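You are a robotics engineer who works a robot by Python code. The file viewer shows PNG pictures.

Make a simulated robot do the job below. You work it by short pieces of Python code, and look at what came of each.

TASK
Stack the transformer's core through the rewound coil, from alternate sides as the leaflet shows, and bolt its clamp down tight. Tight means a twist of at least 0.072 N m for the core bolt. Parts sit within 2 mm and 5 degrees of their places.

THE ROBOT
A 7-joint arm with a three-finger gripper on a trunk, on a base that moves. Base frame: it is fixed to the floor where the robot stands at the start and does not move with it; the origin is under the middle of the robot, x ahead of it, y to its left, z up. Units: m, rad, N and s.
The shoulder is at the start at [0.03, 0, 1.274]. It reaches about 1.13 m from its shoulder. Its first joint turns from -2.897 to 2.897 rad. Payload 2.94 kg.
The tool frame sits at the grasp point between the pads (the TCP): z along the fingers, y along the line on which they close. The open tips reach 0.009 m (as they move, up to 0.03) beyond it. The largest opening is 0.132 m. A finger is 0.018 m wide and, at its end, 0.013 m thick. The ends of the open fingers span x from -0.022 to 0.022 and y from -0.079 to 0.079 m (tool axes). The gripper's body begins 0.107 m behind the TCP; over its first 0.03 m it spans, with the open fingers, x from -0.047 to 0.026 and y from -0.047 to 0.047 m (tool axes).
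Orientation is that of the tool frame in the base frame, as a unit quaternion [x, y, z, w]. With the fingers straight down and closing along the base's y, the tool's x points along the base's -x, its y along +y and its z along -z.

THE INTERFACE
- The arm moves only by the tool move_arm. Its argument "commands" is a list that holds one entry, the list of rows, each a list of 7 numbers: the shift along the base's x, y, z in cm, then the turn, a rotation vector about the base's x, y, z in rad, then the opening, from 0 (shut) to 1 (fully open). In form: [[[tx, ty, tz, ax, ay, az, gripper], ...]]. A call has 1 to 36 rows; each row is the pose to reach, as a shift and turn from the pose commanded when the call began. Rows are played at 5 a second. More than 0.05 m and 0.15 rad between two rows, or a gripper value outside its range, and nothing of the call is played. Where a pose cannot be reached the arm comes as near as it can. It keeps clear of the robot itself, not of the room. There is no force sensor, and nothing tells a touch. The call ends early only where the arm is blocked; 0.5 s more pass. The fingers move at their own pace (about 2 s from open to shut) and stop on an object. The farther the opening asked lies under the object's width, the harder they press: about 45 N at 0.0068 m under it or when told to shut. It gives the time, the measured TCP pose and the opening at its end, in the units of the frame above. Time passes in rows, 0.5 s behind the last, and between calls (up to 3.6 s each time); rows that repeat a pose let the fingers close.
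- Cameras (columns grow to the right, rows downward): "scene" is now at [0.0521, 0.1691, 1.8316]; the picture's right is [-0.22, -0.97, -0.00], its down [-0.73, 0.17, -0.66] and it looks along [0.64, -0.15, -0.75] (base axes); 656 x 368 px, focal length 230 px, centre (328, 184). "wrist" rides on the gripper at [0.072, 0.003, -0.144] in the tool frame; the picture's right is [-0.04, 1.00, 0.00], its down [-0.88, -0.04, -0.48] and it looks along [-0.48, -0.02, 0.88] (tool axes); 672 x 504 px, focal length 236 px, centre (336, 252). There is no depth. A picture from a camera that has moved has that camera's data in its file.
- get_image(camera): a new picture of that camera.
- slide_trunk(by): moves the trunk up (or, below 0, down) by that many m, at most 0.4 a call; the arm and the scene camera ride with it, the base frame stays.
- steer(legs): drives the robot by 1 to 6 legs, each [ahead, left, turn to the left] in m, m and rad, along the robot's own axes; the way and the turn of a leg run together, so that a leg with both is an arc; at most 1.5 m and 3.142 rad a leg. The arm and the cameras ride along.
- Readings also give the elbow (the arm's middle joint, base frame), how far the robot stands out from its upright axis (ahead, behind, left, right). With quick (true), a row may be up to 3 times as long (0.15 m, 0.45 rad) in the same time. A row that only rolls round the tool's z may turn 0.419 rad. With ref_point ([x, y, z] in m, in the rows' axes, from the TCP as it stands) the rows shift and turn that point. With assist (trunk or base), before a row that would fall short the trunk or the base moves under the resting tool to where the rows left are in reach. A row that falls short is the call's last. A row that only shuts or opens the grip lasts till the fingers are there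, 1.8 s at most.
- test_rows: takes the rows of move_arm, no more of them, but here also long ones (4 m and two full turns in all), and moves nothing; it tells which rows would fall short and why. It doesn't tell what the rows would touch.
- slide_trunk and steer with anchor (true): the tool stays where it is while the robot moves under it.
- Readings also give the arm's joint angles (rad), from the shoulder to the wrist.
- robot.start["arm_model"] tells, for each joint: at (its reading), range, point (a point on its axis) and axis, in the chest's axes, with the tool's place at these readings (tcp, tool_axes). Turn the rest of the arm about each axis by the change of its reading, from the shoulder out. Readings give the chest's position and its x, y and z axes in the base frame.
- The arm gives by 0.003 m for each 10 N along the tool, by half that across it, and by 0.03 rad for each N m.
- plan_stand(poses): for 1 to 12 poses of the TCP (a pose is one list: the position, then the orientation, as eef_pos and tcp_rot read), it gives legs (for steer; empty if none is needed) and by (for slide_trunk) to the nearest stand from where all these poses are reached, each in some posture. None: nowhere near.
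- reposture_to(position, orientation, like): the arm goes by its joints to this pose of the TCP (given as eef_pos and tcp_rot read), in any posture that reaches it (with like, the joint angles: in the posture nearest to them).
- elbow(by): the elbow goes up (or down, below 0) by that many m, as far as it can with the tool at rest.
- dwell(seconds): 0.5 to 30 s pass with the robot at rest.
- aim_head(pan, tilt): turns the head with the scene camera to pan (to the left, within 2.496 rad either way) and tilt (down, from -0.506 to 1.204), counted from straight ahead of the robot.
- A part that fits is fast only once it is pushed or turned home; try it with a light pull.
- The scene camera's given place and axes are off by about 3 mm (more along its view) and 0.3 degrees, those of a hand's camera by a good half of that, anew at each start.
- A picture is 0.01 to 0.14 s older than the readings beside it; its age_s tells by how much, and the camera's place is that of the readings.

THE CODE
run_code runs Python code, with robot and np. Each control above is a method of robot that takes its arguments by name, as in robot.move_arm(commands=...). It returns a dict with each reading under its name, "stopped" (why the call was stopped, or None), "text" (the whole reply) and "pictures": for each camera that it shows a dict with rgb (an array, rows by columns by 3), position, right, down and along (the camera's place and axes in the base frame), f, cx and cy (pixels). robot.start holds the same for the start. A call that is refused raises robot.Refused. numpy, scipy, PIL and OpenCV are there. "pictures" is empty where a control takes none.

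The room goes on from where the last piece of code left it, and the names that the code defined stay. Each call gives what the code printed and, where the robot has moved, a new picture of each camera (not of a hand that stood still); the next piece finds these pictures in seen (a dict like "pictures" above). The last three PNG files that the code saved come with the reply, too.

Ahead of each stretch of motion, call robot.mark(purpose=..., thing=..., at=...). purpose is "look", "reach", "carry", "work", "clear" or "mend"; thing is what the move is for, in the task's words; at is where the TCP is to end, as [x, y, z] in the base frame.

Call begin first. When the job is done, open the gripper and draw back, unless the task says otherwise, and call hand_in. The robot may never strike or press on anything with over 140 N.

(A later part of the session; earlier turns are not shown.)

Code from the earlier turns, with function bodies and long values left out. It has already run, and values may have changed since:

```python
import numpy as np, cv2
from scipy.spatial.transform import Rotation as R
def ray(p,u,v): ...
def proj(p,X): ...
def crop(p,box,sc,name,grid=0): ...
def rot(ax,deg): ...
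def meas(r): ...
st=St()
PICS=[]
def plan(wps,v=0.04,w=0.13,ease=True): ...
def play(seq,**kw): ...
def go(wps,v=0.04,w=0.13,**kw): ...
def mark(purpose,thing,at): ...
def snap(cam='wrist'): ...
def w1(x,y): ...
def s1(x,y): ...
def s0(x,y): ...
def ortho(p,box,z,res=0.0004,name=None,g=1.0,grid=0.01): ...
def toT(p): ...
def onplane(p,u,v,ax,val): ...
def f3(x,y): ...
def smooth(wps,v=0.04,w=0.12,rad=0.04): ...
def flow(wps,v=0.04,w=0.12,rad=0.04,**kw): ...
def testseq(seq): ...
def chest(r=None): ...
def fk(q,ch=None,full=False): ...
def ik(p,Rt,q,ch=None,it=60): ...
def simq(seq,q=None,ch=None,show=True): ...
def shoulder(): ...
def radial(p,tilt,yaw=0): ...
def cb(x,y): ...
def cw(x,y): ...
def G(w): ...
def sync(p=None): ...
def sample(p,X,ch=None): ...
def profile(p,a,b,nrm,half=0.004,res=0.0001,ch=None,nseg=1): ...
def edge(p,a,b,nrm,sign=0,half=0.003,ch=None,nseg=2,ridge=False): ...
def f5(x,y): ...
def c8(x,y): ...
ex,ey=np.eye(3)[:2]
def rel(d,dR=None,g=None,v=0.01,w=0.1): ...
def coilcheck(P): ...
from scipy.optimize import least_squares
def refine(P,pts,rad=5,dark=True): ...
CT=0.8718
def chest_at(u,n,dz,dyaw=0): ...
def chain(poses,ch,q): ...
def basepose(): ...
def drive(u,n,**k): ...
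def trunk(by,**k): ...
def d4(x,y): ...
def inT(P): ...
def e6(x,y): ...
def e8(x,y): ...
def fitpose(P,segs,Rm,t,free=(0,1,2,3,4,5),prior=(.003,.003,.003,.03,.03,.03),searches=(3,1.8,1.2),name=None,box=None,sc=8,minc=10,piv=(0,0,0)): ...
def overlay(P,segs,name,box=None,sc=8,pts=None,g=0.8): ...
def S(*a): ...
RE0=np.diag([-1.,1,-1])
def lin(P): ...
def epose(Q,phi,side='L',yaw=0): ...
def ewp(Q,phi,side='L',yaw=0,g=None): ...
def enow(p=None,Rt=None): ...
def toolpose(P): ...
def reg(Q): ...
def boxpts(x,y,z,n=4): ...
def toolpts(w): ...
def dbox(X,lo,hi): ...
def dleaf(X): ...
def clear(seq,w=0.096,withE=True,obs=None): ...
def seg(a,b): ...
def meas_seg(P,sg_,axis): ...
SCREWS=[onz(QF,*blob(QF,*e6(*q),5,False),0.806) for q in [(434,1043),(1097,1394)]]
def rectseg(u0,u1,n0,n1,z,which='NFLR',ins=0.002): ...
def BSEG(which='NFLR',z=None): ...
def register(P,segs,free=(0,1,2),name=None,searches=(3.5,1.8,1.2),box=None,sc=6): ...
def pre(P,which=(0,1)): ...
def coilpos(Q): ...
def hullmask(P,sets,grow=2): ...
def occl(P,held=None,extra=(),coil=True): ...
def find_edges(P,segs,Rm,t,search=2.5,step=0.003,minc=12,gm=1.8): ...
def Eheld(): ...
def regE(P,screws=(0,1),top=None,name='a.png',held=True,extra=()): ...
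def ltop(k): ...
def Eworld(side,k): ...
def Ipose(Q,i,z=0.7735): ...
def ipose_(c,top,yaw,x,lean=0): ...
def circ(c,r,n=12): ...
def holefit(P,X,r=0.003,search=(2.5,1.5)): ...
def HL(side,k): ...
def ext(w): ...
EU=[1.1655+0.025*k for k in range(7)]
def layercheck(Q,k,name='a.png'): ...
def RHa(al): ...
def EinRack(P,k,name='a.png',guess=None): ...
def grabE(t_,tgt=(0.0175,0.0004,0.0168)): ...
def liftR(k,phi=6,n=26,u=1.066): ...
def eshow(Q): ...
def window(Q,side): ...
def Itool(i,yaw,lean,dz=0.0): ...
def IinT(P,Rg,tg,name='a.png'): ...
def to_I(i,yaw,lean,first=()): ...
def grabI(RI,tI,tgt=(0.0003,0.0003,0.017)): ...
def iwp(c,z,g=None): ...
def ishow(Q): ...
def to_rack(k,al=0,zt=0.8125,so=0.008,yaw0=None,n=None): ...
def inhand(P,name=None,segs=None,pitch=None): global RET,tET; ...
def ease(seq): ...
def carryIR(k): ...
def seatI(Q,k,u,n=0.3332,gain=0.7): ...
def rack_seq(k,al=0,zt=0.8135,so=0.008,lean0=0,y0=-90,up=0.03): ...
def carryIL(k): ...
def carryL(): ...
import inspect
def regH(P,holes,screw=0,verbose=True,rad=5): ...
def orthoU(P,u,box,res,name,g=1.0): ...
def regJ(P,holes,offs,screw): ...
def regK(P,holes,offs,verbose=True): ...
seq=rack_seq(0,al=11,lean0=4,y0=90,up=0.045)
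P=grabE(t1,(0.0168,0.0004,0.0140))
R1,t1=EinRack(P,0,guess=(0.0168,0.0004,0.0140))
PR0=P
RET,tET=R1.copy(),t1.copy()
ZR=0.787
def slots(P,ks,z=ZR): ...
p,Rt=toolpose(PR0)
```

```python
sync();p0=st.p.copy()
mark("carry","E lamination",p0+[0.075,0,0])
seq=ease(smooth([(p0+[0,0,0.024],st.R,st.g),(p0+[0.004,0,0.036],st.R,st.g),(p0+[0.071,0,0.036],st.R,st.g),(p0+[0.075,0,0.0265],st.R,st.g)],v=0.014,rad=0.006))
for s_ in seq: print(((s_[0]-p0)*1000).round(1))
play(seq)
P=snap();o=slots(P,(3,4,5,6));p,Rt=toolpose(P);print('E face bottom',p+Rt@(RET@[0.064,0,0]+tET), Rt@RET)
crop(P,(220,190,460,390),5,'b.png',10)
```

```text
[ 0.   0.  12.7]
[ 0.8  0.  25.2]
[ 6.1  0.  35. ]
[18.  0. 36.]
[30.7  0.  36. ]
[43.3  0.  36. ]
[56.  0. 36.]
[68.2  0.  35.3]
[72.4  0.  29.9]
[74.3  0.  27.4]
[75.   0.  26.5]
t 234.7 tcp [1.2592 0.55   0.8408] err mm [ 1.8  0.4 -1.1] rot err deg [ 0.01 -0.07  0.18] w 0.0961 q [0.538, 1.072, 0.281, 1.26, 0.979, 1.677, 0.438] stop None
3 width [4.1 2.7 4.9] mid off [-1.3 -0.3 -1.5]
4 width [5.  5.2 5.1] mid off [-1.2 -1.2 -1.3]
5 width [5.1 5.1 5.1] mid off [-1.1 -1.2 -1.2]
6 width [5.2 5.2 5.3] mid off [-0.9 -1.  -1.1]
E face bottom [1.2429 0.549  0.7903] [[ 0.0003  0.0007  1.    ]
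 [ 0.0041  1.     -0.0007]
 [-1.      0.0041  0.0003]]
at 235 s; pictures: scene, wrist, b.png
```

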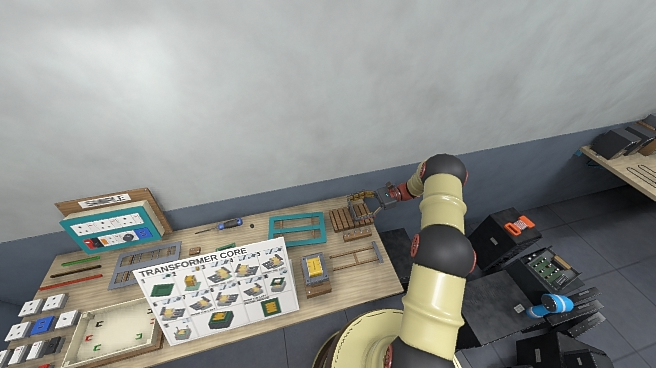

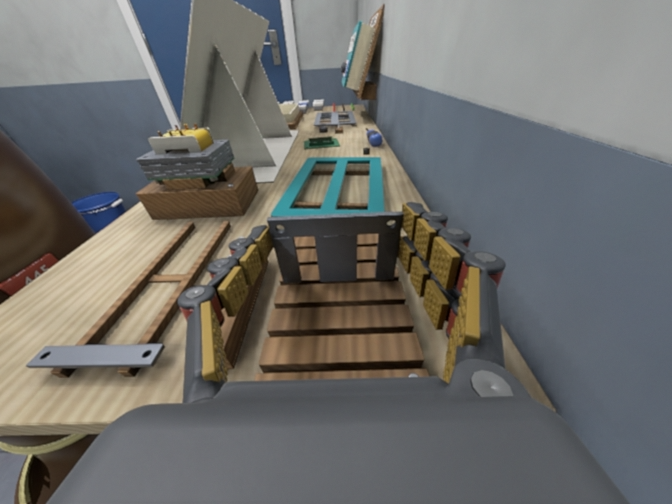

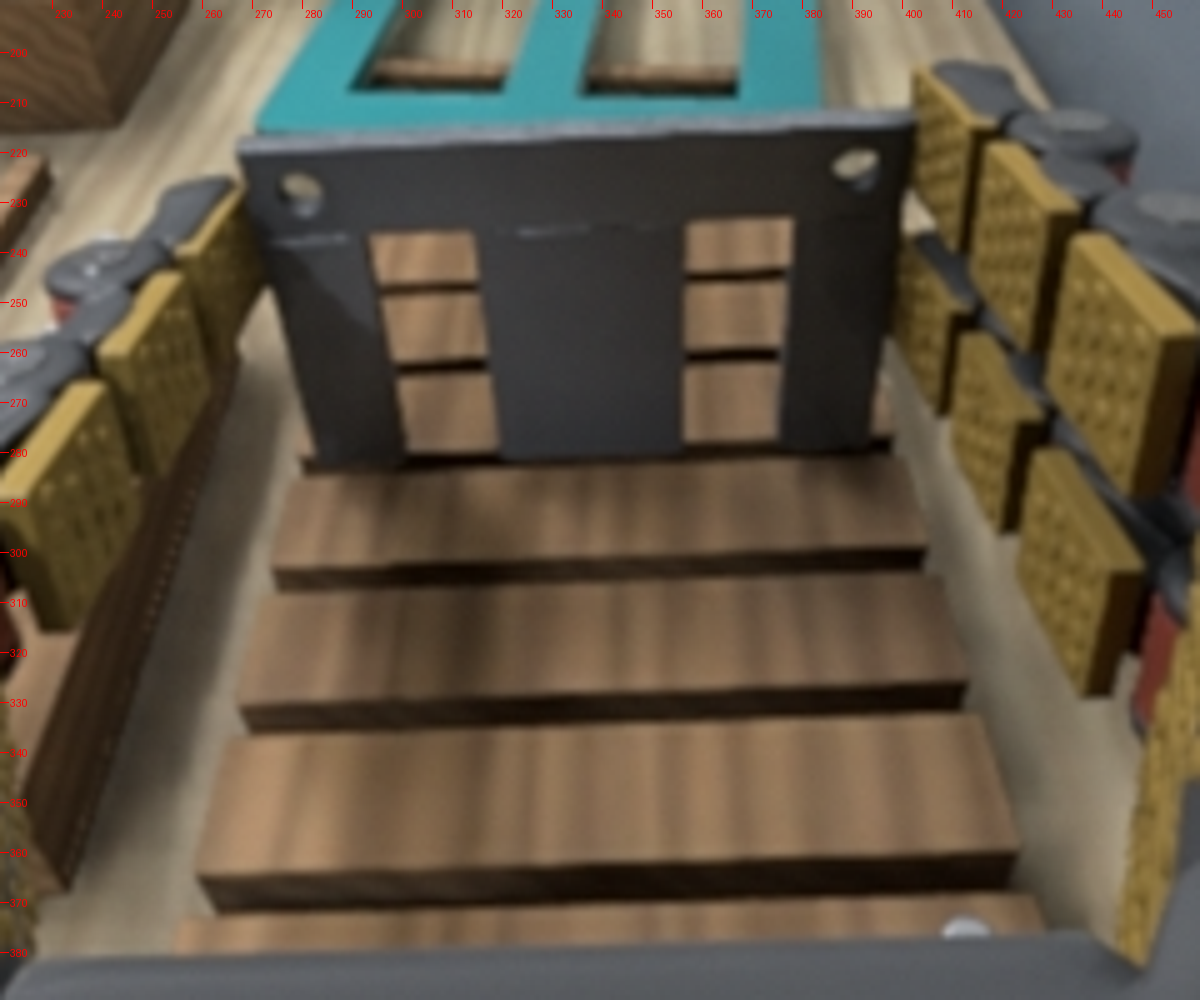

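```python
p1=st.p.copy()
go([(p1+[-0.0009,0,-0.001],None,None),(p1+[-0.0009,0,-0.007],None,None)],v=0.003)
P=snap();o=slots(P,(4,5,6));p,Rt=toolpose(P);print('E face bottom',p+Rt@(RET@[0.064,0,0]+tET))
crop(P,(250,200,430,310),6,'b.png',10)
```

```text
t 235.7 tcp [1.2581 0.5509 0.8378] err mm [1.5 1.3 2.9] rot err deg [0.11 0.46 0.11] w 0.0961 q [0.536, 1.084, 0.281, 1.251, 0.983, 1.682, 0.436] stop None
4 width [5.1 5.  5.3] mid off [ 0.   0.1 -0.1]
5 width [5.1 5.2 5.1] mid off [0.2 0.2 0.1]
6 width [5.3 5.3 5.3] mid off [0.4 0.3 0.3]
E face bottom [1.2429 0.5482 0.7878]
at 236 s; pictures: scene, wrist, b.png
```

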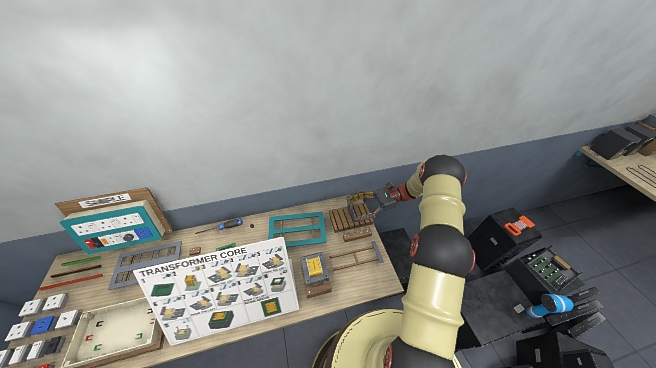

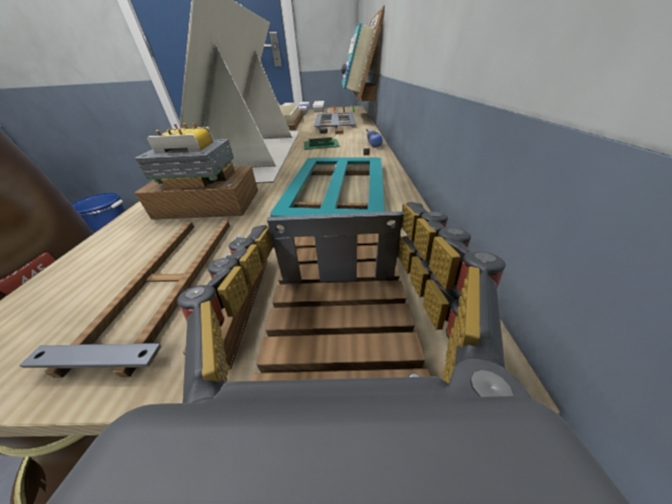

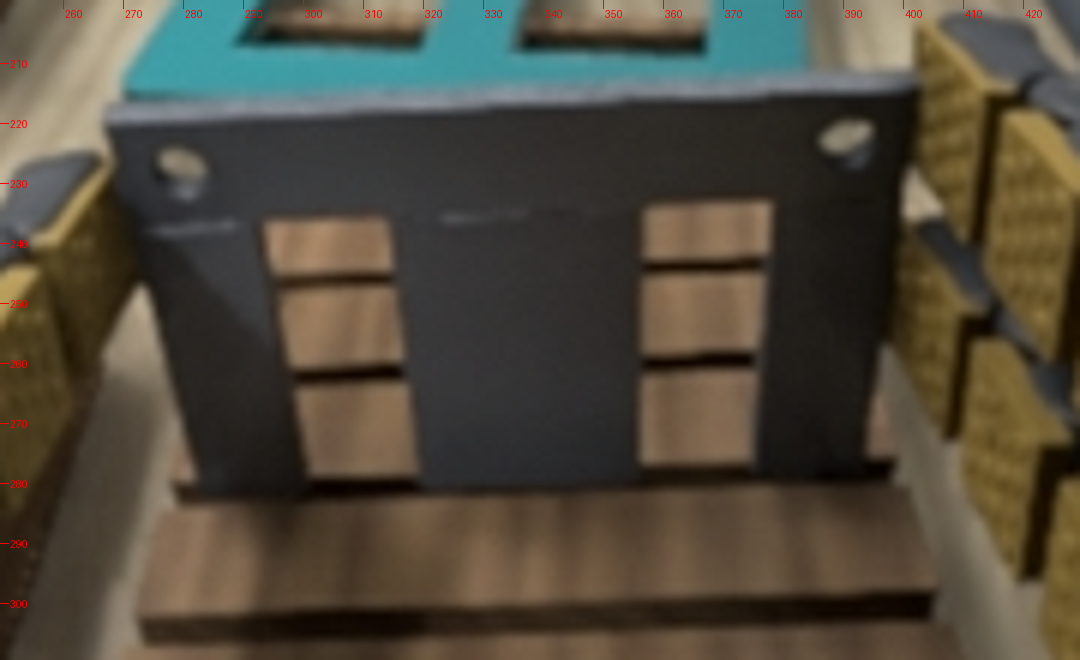

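```python
mark("mend","E lamination",p1+[0.0002,0,-0.007])
go([(p1+[-0.0007,0,-0.0028],None,None),(p1+[0.0002,0,-0.003],None,None),(p1+[0.0002,0,-0.007],None,None)],v=0.0045)
P=snap();o=slots(P,(4,5,6));p,Rt=toolpose(P);print('E face bottom',p+Rt@(RET@[0.064,0,0]+tET))
crop(P,(250,200,430,310),6,'b.png',10)
```

```text
t 236.8 tcp [1.258  0.5506 0.8342] err mm [ 0.3  1.1 -0.7] rot err deg [-0.07 -0.02 -0.08] w 0.0961 q [0.536, 1.082, 0.283, 1.251, 0.981, 1.674, 0.436] stop None
4 width [4.9 5.  5.2] mid off [-0.7 -0.6 -0.8]
5 width [5.1 5.2 5.1] mid off [-0.6 -0.6 -0.7]
6 width [5.3 5.2 5.2] mid off [-0.4 -0.4 -0.5]
E face bottom [1.2426 0.5492 0.784 ]
at 237 s; pictures: scene, wrist, b.png
```

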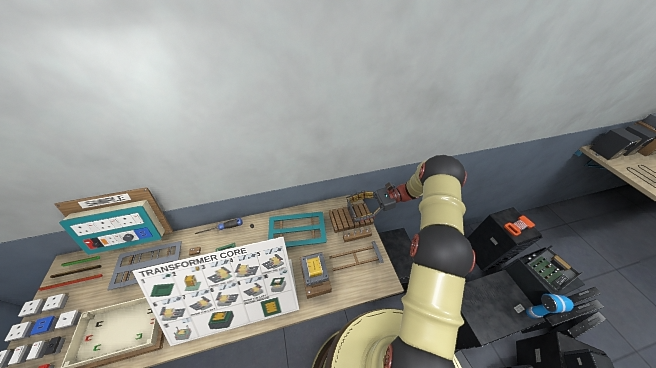

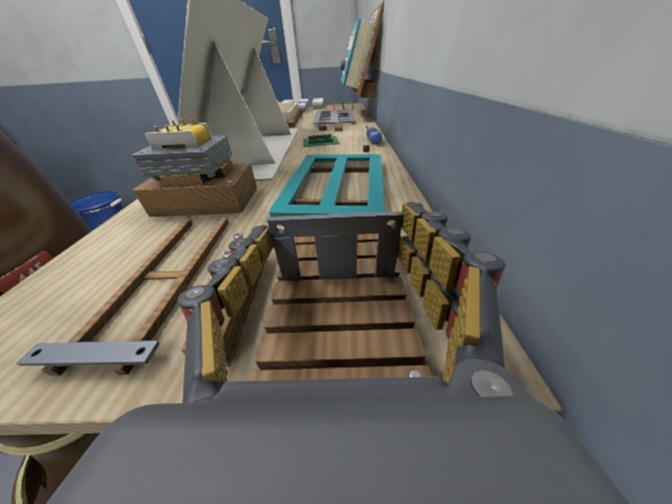

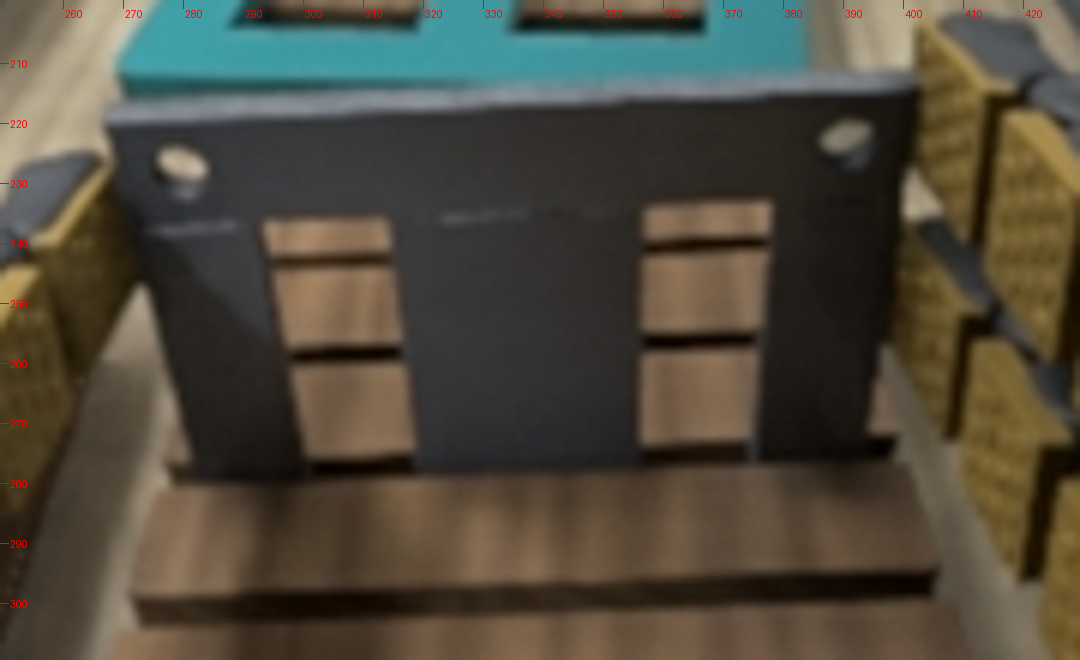

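```python
mark("carry","E lamination",st.p+[0,0,-0.018])
play(ease(plan([(st.p+[0,0,-0.018],None,None)],v=0.008)))
p,Rt=meas(st.r);top=p+Rt@tET;print(top)
R0=RHa(0);tg=np.array([0.0168,0.0004,0.0195])
off=st.p-p
pn=top-R0@tg+off
mark("reach","E lamination",pn)
seq=plan([(None,None,G(0.104))]);play(seq+ease(plan([(pn,R0,G(0.104))],v=0.01,w=0.07)))
P=snap();R1,t1=EinRack(P,3)
```

```text
t 238.1 tcp [1.2581 0.55   0.8164] err mm [ 0.4  0.4 -0.5] rot err deg [ 0.05 -0.15  0.  ] w 0.0961 q [0.536, 1.117, 0.284, 1.225, 0.979, 1.667, 0.426] stop None
[1.2417 0.5502 0.8303]
t 240.1 tcp [1.2623 0.5495 0.8149] err mm [1.5 0.  0.9] rot err deg [ 0.48 -0.2   0.4 ] w 0.1038 q [0.546, 1.239, 0.267, 1.134, 1.045, 1.834, 0.415] stop None
fit n 38 rms 0.18 med 0.10 d mm [ 0.   -0.59 -0.4 ] deg [ 0.    0.   -0.02]
top ridge [-0.4 -0.3 -5. ]
E in tool [15.9  0.8 20.5] world [1.2423 0.5489 0.8301] by reading [1.2418 0.55   0.8307]
at 240 s; pictures: scene, wrist, a.png
```

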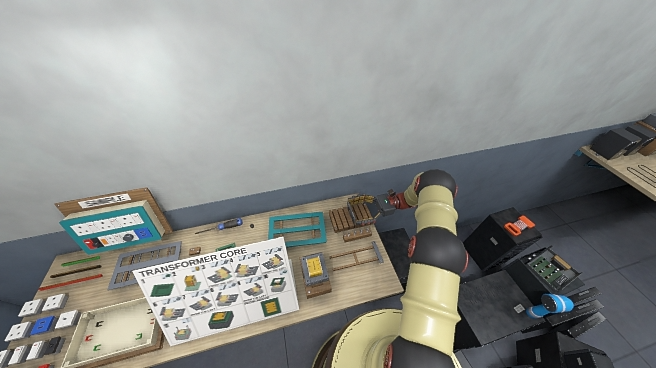

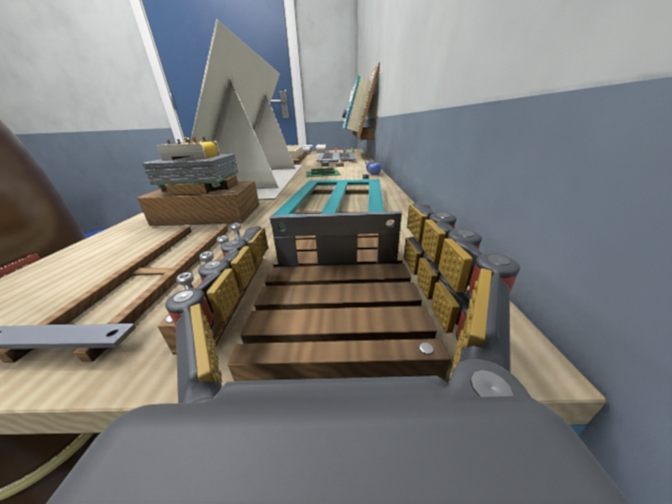

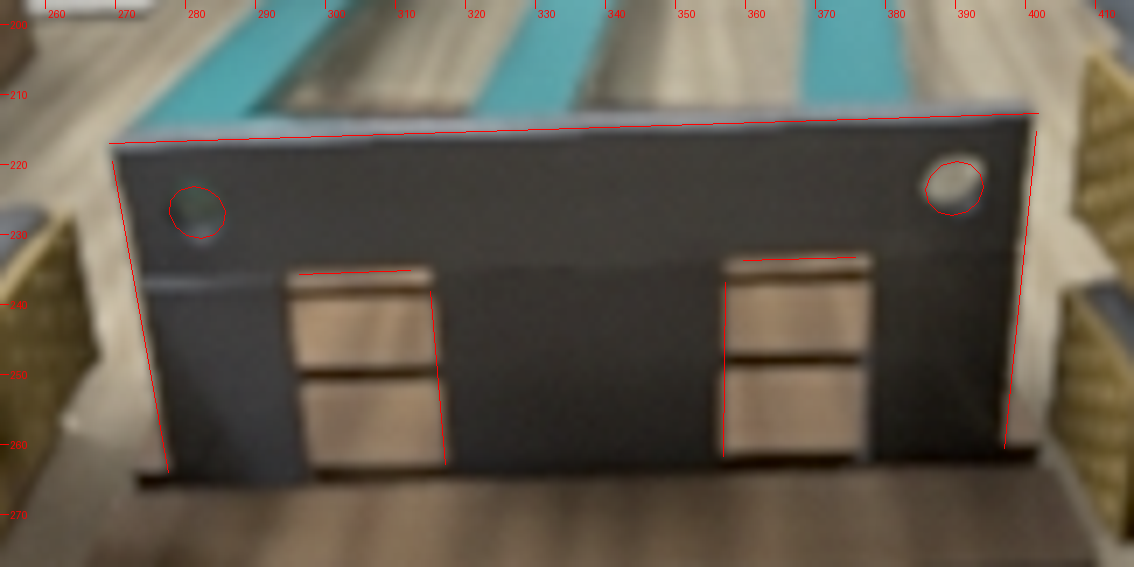

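```python
P=grabE(t1,(0.0172,0.0004,0.0168))
R1,t1=EinRack(P,3,guess=(0.0172,0.0004,0.0168));print(R1)
RET,tET=R1.copy(),t1.copy()
for i,p in enumerate(PICS):
    if 'tcp' in p and p['rgb'].shape[1]==672 and 0.95<p['tcp'][0]<1.08 and p['R'][0,0]<-0.3: print(i,p['tcp'].round(3),p['position'].round(3))
```

```text
t 240.7 tcp [1.2568 0.5493 0.814 ] err mm [-0.3 -0.5  1.4] rot err deg [ 0.38 -0.14  0.14] w 0.1038 q [0.543, 1.239, 0.271, 1.138, 1.049, 1.829, 0.412] stop None
t 242.1 tcp [1.257  0.5509 0.8136] err mm [-0.1  1.   1. ] rot err deg [ 0.28 -0.09  0.4 ] w 0.0962 q [0.541, 1.239, 0.271, 1.136, 1.051, 1.831, 0.415] stop None
fit n 33 rms 0.44 med 0.20 d mm [0.   0.37 0.76] deg [ 0.    0.   -0.71]
top ridge [-0.1 -0.4 -5. ]
E in tool [17.6  0.8 16. ] world [1.2429 0.5497 0.8283] by reading [1.241  0.5514 0.8312]
[[-0.9999 -0.0146 -0.0006]
 [-0.0146  0.9999 -0.0012]
 [ 0.0007 -0.0012 -1.    ]]
15 [1.07  0.346 1.119] [1.013 0.3   1.262]
21 [0.98  0.334 0.947] [1.047 0.335 1.092]
22 [0.979 0.333 0.884] [1.027 0.335 1.039]
23 [0.981 0.334 0.863] [0.965 0.339 1.025]
24 [1.004 0.335 0.848] [0.942 0.337 0.998]
25 [1.003 0.334 0.845] [0.936 0.337 0.991]
29 [1.061 0.334 0.851] [0.991 0.336 0.994]
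30 [1.057 0.337 0.845] [0.986 0.341 0.989]
31 [1.059 0.335 0.846] [0.986 0.337 0.991]
32 [1.057 0.335 0.845] [0.985 0.337 0.989]
48 [0.987 0.331 0.947] [1.057 0.332 1.093]
49 [0.98  0.337 0.892] [1.031 0.341 1.046]
50 [0.98  0.335 0.89 ] [1.026 0.338 1.045]
51 [0.979 0.335 0.875] [0.967 0.337 1.035]
52 [1.005 0.334 0.859] [0.941 0.336 1.008]
53 [1.004 0.333 0.854] [0.934 0.338 0.999]
56 [1.061 0.333 0.864] [0.991 0.334 1.008]
57 [1.058 0.336 0.86 ] [0.986 0.338 1.003]
58 [1.056 0.335 0.855] [0.986 0.338 0.998]
72 [0.986 0.334 0.946] [1.05  0.335 1.093]
73 [0.978 0.335 0.899] [1.028 0.337 1.051]
74 [0.977 0.335 0.881] [0.96  0.337 1.042]
75 [1.004 0.334 0.868] [0.94  0.336 1.016]
76 [1.002 0.334 0.866] [0.934 0.336 1.011]
77 [1.002 0.333 0.865] [0.934 0.336 1.01 ]
80 [1.063 0.332 0.875] [0.993 0.335 1.019]
81 [1.06  0.334 0.87 ] [0.986 0.336 1.013]
82 [1.056 0.334 0.864] [0.985 0.337 1.008]
at 242 s; pictures: scene, wrist, a.png
```

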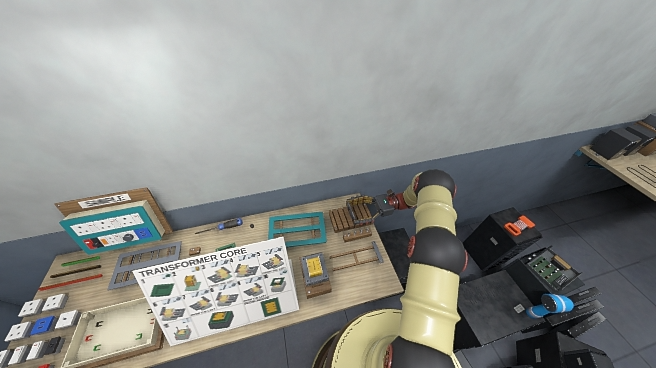

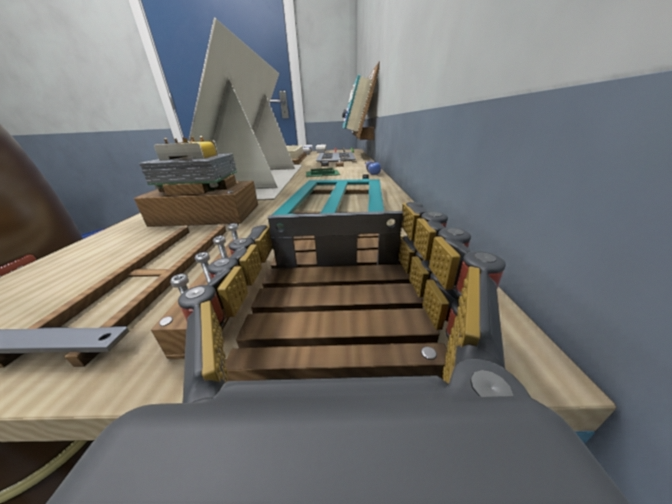

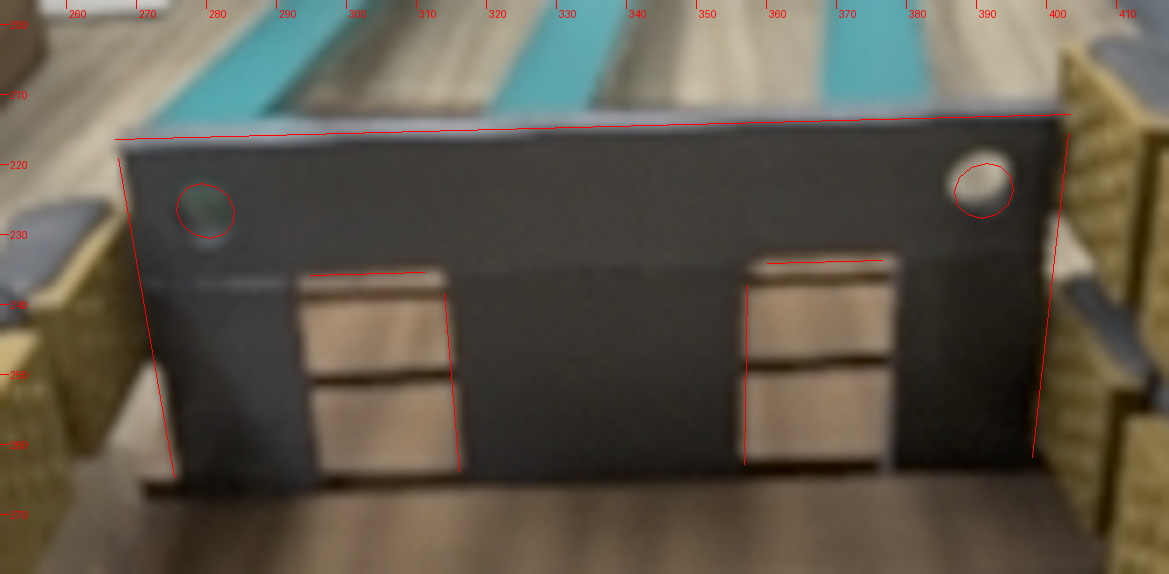

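```python
RET=RE0@R.from_rotvec([0,0,0]).as_matrix()@rot('z',0.05);tET=np.array([0.0174,0.0004,0.0174])
for i in (24,25,52,53,75,76,77):
    Pq=PICS[i];Q,d,res=refine(Pq,SCREWS,5,False)
    out=[]
    for z0,z1 in ((0.79,0.83),(0.85,0.89),(0.90,0.93)):
        f=lambda z:np.array([0.9462,0.2325+(z-0.763)*(0.1519/0.262),z])
        out.append(edge(Q,f(z0),f(z1),ex,0,half=0.004,nseg=2))
    print(i,d.round(1),(np.array(out).ravel()*1000).round(1))
crop(PICS[74],(150,60,672,400),2,'a.png');crop(PICS[73],(150,60,672,400),2,'b.png')
```

```text
24 [-0.4 -0.5 -1.5] [0.4 0.5 0.7 0.8 1.  1. ]
25 [-0.7  0.6 -0.7] [1.2 1.2 1.3 1.3 1.4 1.5]
52 [-0.3 -0.7 -0.4] [0.4 0.4 0.5 0.5 0.6 0.6]
53 [-1.  -0.7 -0.4] [0.8 0.8 0.8 0.8 0.9 0.9]
75 [ 0.1  0.2 -1.2] [0.7 0.6 0.7 0.8 0.9 0.9]
76 [-0.4 -0.1 -1. ] [1.  1.1 1.2 1.2 1.4 1.5]
77 [-0.7  0.3  0.9] [0.7 0.7 0.8 0.9 1.1 1.1]
at 242 s; pictures: a.png, b.png
```

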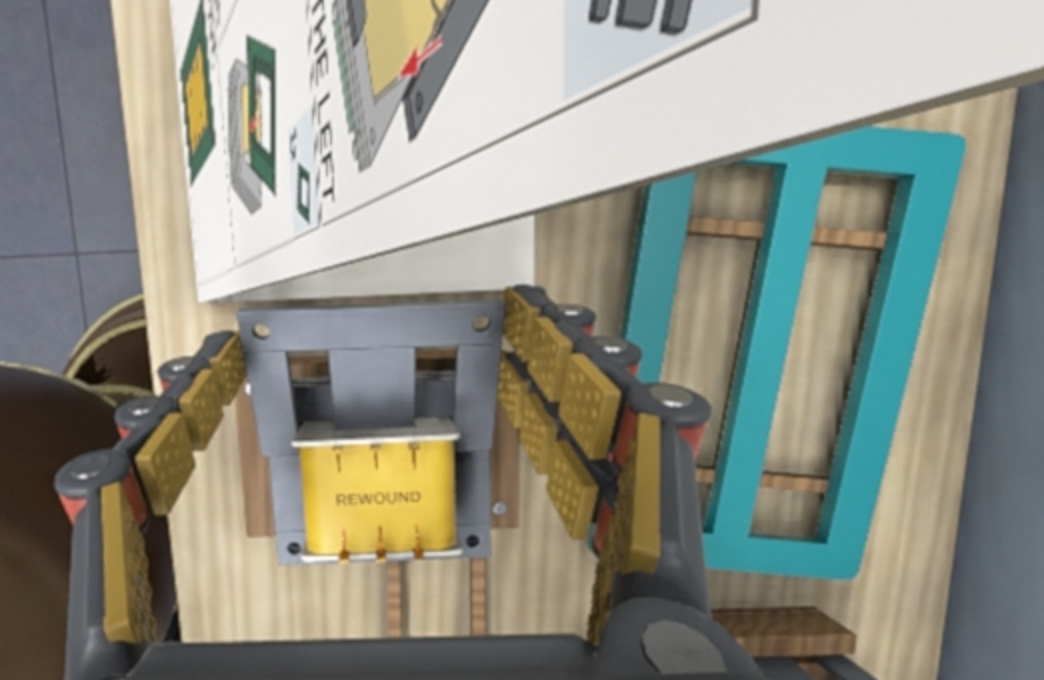

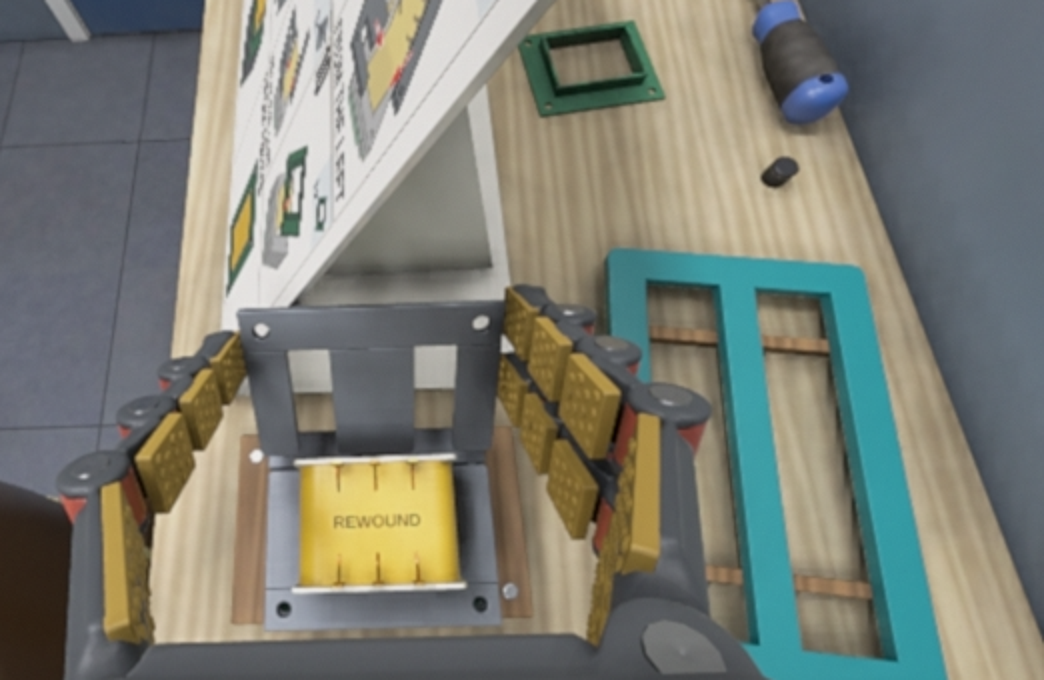

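```python
P=carryL()
inhand(P,'a.png',pitch=0.0)
for X in SCREWS: print(proj(P,np.array(X)))
Q,d,res=refine(P,SCREWS,5,False);print(d,res);eshow(Q)
crop(P,(220,180,460,400),5,'b.png',10)
```

```text
{'E-leaf': np.float64(10.0)}
every row is in reach
t 246.5 tcp [0.9845 0.3326 0.945 ] err mm [ 0.3 -1.5  0. ] rot err deg [ 0.31 -0.09 -0.31] w 0.0962 q [0.066, 0.099, 0.515, 2.231, 1.258, 0.951, 0.358] stop None
fit n 79 rms 0.35 med 0.26 d mm [-0.23  0.    1.18] deg [0. 0. 0.]
in hand [17.6  0.4 16.2] [-46.4   0.5  16.2]
[290.3439 298.2273]
[399.7298 354.9277]
[-2.0723  1.6087 -0.1806] [-0.1603  0.3077  0.1446 -0.2776]
tip [0.9989 0.3321 0.8956] back [0.9621 0.3322 0.9482] phi 51.02 yaw -0.21 roll 0.08
at 246 s; pictures: scene, wrist, a.png, b.png
```

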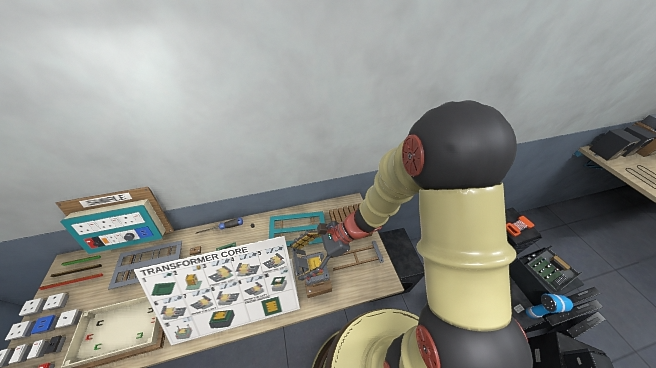

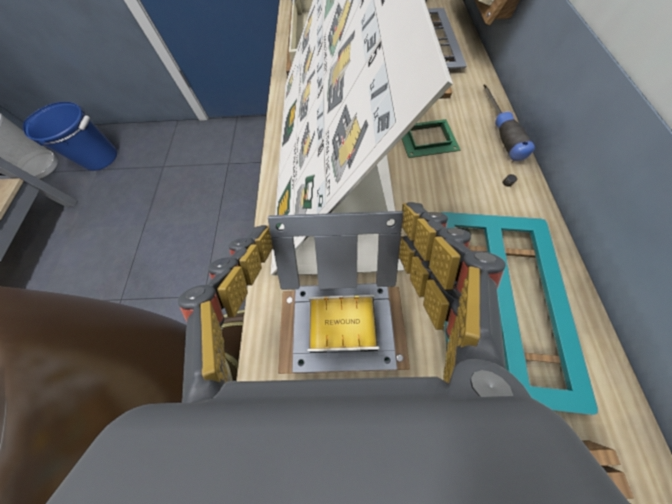

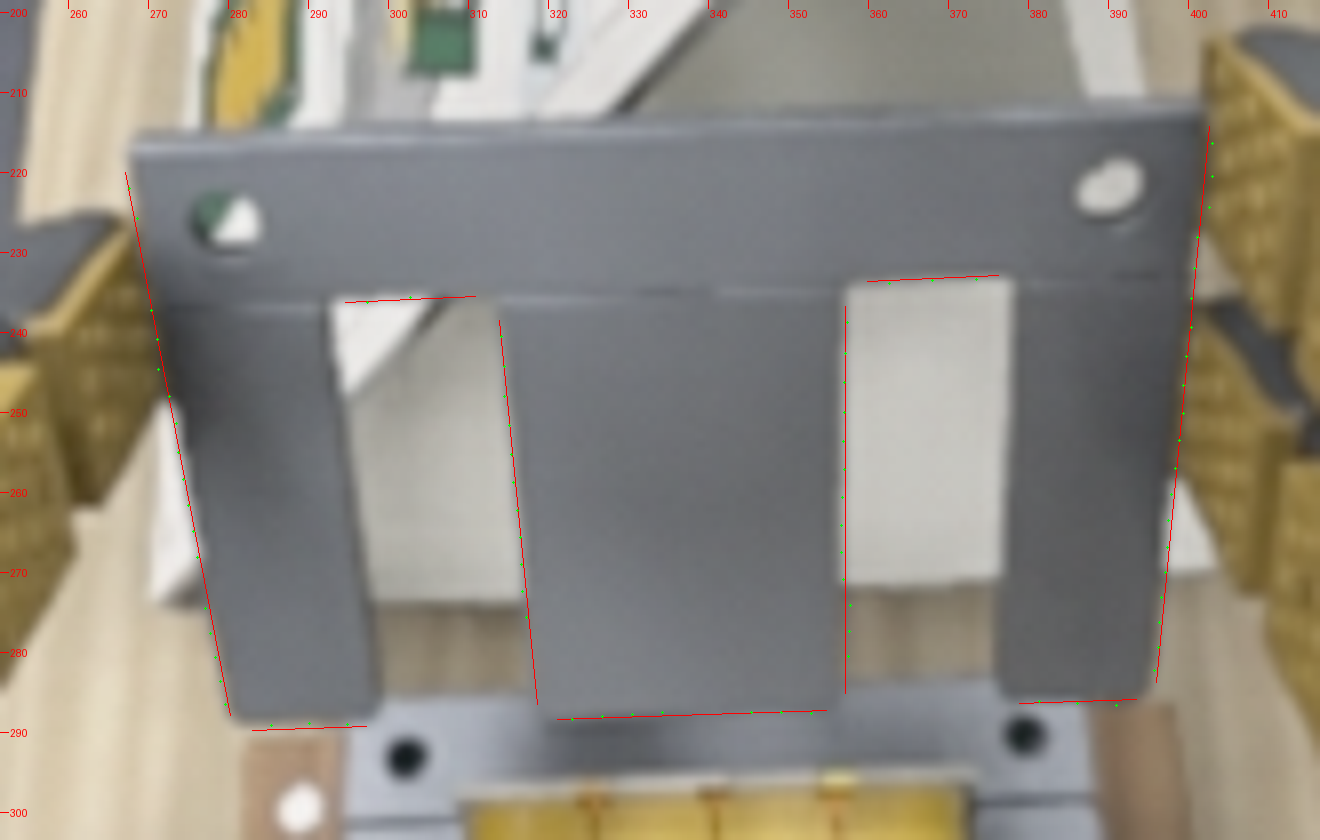

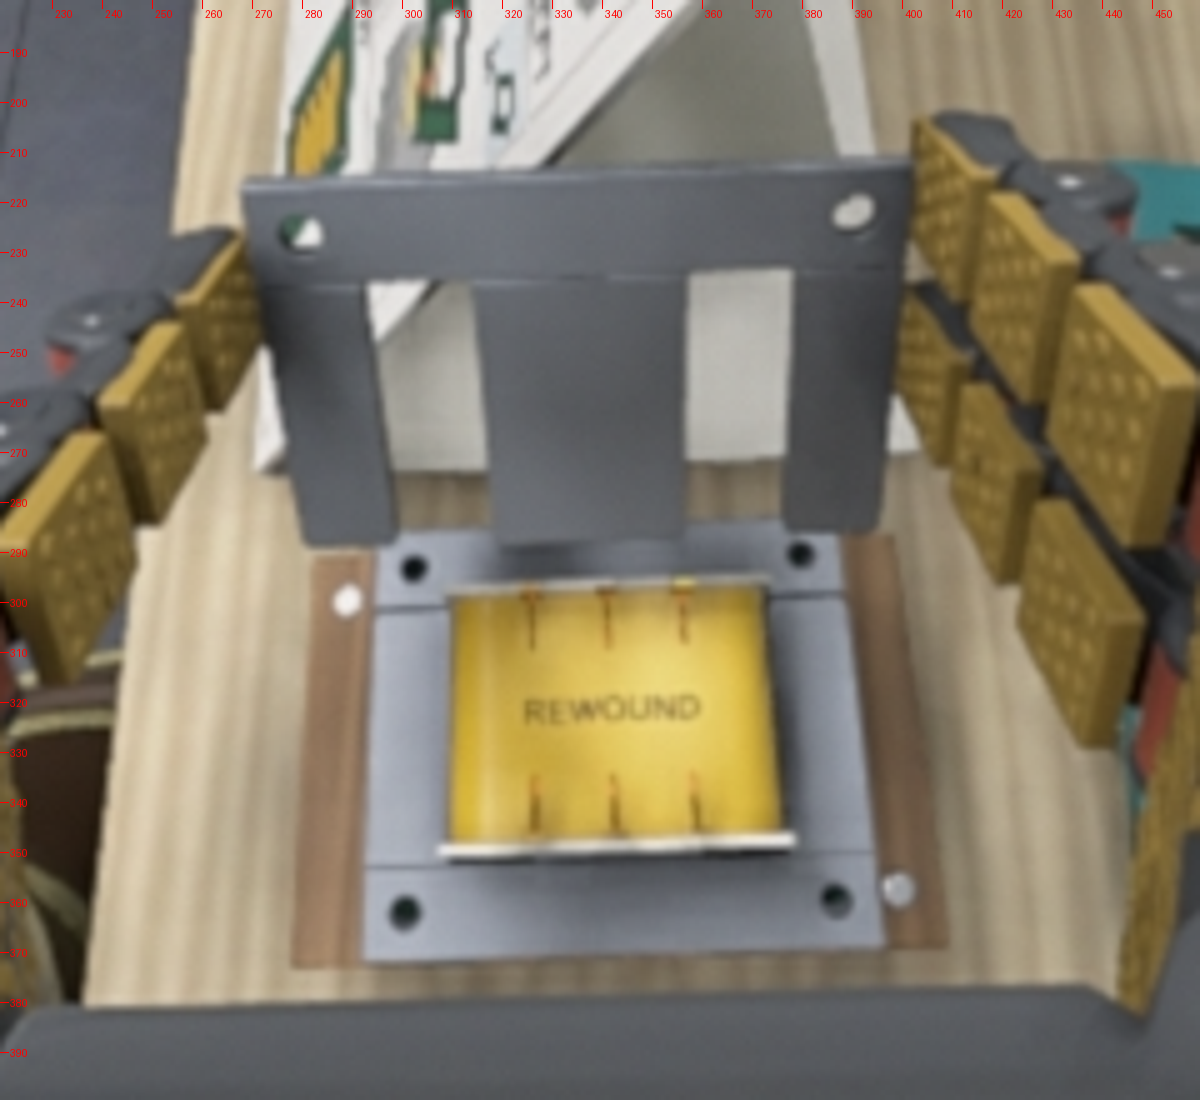

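```python
def holescale(P):
    T=inT(P);cs=[]
    for sg in (-1,1):
        c=np.array([.008,sg*.04,0.]);
        for se in (2,1.3):
            ob=find_edges(T,circ(c,.003),RET,tET,se,minc=4,gm=1.0)
            W=np.array([RET.T@(onplane(T,*o[1],tET,RET[:,2])-tET) for o in ob])[:,:2]
            s=least_squares(lambda x:(np.linalg.norm(W-x[:2],axis=1)-x[2])*1000,[c[0],c[1],.003],loss='soft_l1',f_scale=0.2,x_scale=1e-3);c[:2]=s.x[:2]
        cs.append(c.copy());print((s.x*1000).round(2),len(ob))
    L=np.linalg.norm(cs[0]-cs[1]);print('L',L*1000,'dz',(0.08/L-1)*160)
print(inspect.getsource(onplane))
holescale(P)
keep=RET,tET;RET,tET=RE0@R.from_rotvec([0,np.radians(-0.3),0]).as_matrix()@rot('z',0.05),np.array([0.018,0.0004,0.0179])
for i in (72,73,74,75): holescale(PICS[i])
RET,tET=keep
z=ltop(6)
Q1=regJ(P,HL('R',6),(0.00125,0.0004),0);eshow(Q1)
layercheck(Q,6,'a.png')
```

```text
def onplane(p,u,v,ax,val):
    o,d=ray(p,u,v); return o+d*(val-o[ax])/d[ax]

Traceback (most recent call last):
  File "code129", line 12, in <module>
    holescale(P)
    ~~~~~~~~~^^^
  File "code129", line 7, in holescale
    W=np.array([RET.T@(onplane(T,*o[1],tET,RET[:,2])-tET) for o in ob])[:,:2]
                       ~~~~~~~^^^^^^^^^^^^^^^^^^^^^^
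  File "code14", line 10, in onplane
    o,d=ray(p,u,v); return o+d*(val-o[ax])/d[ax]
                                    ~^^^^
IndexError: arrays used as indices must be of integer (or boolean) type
at 246 s; pictures: none, as the robot has not moved
```

```python
def onpl(P,u,v,p0,nr):
    o,d=ray(P,u,v);return o+d*((p0-o)@nr)/(d@nr)
def holescale(P):
    T=inT(P);cs=[]
    for sg in (-1,1):
        c=np.array([.008,sg*.04,0.]);
        for se in (2,1.3):
            ob=find_edges(T,circ(c,.003),RET,tET,se,minc=4,gm=1.0)
            W=np.array([RET.T@(onpl(T,*o[1],tET,RET[:,2])-tET) for o in ob])[:,:2]
            s=least_squares(lambda x:(np.linalg.norm(W-x[:2],axis=1)-x[2])*1000,[c[0],c[1],.003],loss='soft_l1',f_scale=0.2,x_scale=1e-3);c[:2]=s.x[:2]
        cs.append(c.copy());print((s.x*1000).round(2),len(ob),end=' ')
    L=np.linalg.norm(cs[0]-cs[1]);print('L %.2f dz %.2f'%(L*1000,(0.08/L-1)*160))
holescale(P)
keep=RET,tET;RET,tET=RE0@R.from_rotvec([0,np.radians(-0.3),0]).as_matrix()@rot('z',0.05),np.array([0.018,0.0004,0.0179])
for i in (72,73,74,75): holescale(PICS[i])
RET,tET=keep
z=ltop(6)
layercheck(Q,6,'a.png')
```

```text
[  7.08 -39.09   2.16] 8 [ 7.23 39.7   2.44] 24 L 78.79 dz 2.46
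[  7.28 -38.94   2.18] 12 [ 7.4  39.79  2.48] 24 L 78.73 dz 2.58
[  6.77 -39.63   2.26] 24 [ 7.41 39.75  2.56] 24 L 79.38 dz 1.25
[  7.07 -39.52   2.31] 17 [ 8.27 39.44  2.92] 23 L 78.96 dz 2.10
[  7.64 -40.14   2.79] 24 [ 8.23 40.13  2.81] 24 L 80.27 dz -0.53
L [0.6 1. ] r 2.44 24 0.06
L [0.8 0.9] r 2.43 24 0.06
R [1.4 0.8] r 2.69 24 0.03
R [1.8 1. ] r 2.76 24 0.04
at 246 s; pictures: a.png
```

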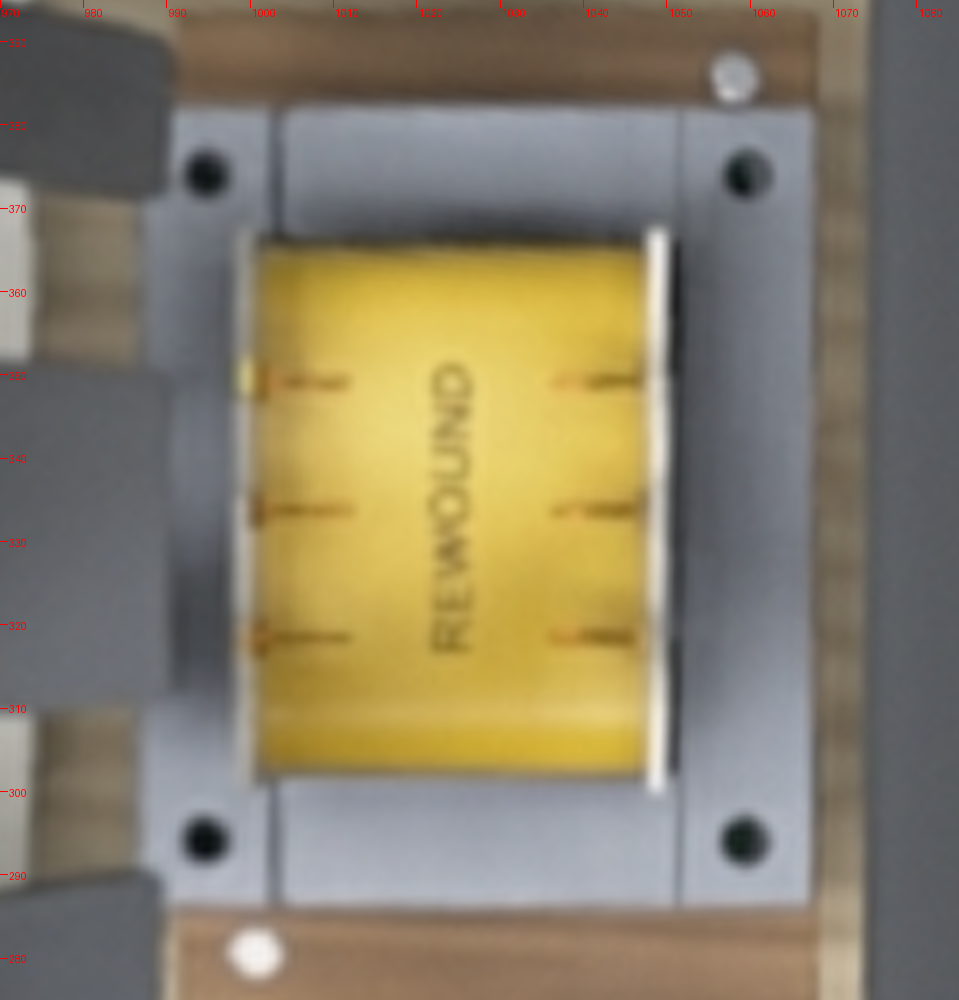

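```python
tET=np.array([0.0177,0.0004,0.0161])
reg(Q);eshow(Q)
mark("carry","E lamination",ewp((1.0503,0.3334,z+0.0005),0.8)[0])
seq=ease(plan([ewp((0.9965,0.3336,z+0.012),47),ewp((0.9975,0.3336,z+0.0025),42)],v=0.011,w=0.05))
clear(seq)
play(seq)
P=snap();Q,d,res=refine(P,SCREWS,5,False);print(d,res);eshow(Q);print(z)
crop(P,(260,240,430,370),7,'b.png',10)
```

```text
tip [0.9989 0.3321 0.8958] back [0.9621 0.3322 0.9483] phi 51.02 yaw -0.21 roll 0.08
{'single-leaf': np.float64(19.6), 'pair-coil': np.float64(18.0), 'E-leaf': np.float64(3.9)}
t 248.3 tcp [0.9754 0.3356 0.8995] err mm [-1.5  2.4  0.4] rot err deg [ 0.05 -0.14 -0.1 ] w 0.0962 q [-0.045, 0.127, 0.541, 2.211, 1.306, 0.766, 0.38] stop None
[-0.5102  0.6212 -1.0715] [-0.1002  0.1927  0.0928 -0.1784]
tip [0.9962 0.3338 0.8517] back [0.9516 0.3338 0.8978] phi 41.91 yaw -0.03 roll 0.02
0.8503000000000001
at 248 s; pictures: scene, wrist, b.png
```

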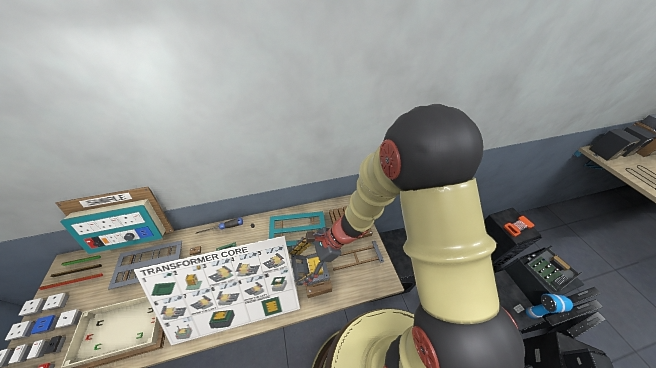

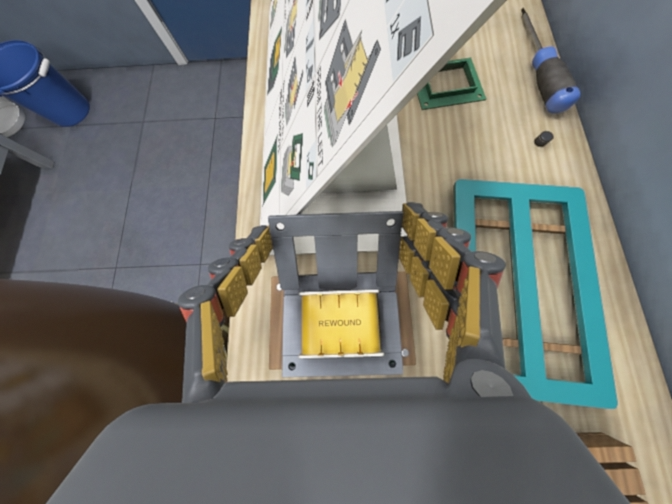

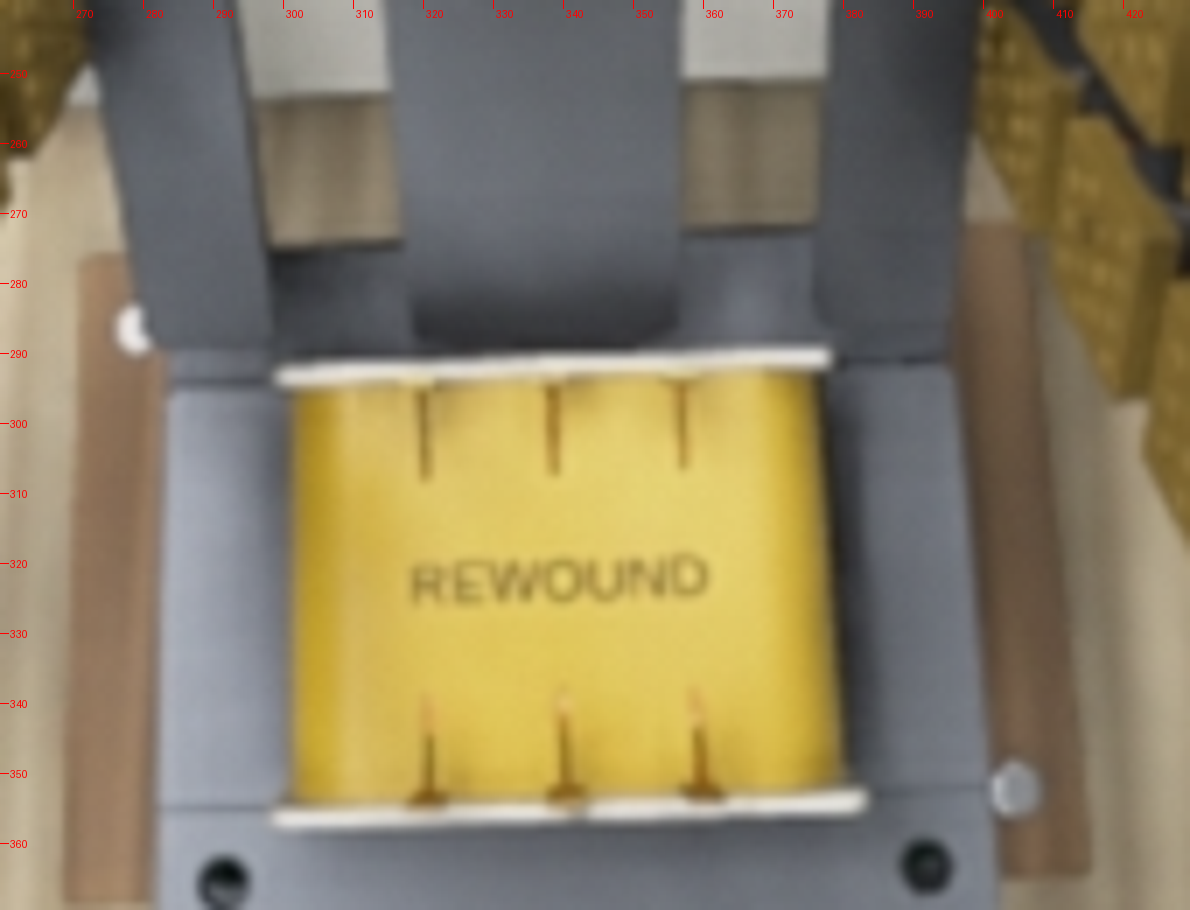

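```python
def flange(Q,u=1.004):
    du=edge(Q,[u,.308,CT],[u,.360,CT],ex,1,ch=(0,0,1),nseg=4,ridge=True)
    uu=u+np.median(du)
    e=[edge(Q,[uu-.0004,.3337+sg*.0305,CT],[uu+.0004,.3337+sg*.0305,CT],ey,-sg,half=.003,ch=(0,0,1),nseg=1)[0]+.3337+sg*.0305 for sg in (-1,1)]
    print('flange ridge u',(u+du).round(4),'ends',np.round(e,4),'mid',np.mean(e).round(4));return uu,np.mean(e)
flange(Q);flange(Q,1.0492)
Q2=regJ(P,HL('R',6),(0.0015,0.0008),1);eshow(Q2);flange(Q2);flange(Q2,1.0492)
Q3=regK(P,HL('R',6),(0.0015,0.0008));eshow(Q3);flange(Q3);flange(Q3,1.0492)
```

```text
flange ridge u [1.0035 1.0036 1.0036 1.0035] ends [0.3044 0.3643] mid 0.3344
flange ridge u [1.0487 1.0486 1.0486 1.0486] ends [0.3043 0.3645] mid 0.3344
regJ [-0.7  0.4  0.6] [ 0.25 -0.31  0.06  0.22 -0.26  0.04]
tip [0.996  0.3336 0.8533] back [0.9514 0.3336 0.8994] phi 41.91 yaw -0.03 roll 0.02
flange ridge u [1.0032 1.0033 1.0033 1.0032] ends [0.3039 0.3643] mid 0.3341
flange ridge u [1.0488 1.0487 1.0487 1.0488] ends [0.3038 0.3645] mid 0.3341
regK [-0.5  0.3 -0.2] [ 0.   0.1 -0.  -0.1]
tip [0.9963 0.3335 0.8526] back [0.9517 0.3335 0.8987] phi 41.91 yaw -0.03 roll 0.02
flange ridge u [1.0035 1.0036 1.0036 1.0035] ends [0.3039 0.3641] mid 0.334
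flange ridge u [1.0489 1.0488 1.0489 1.0489] ends [0.3039 0.3643] mid 0.3341
at 248 s; pictures: none, as the robot has not moved
```

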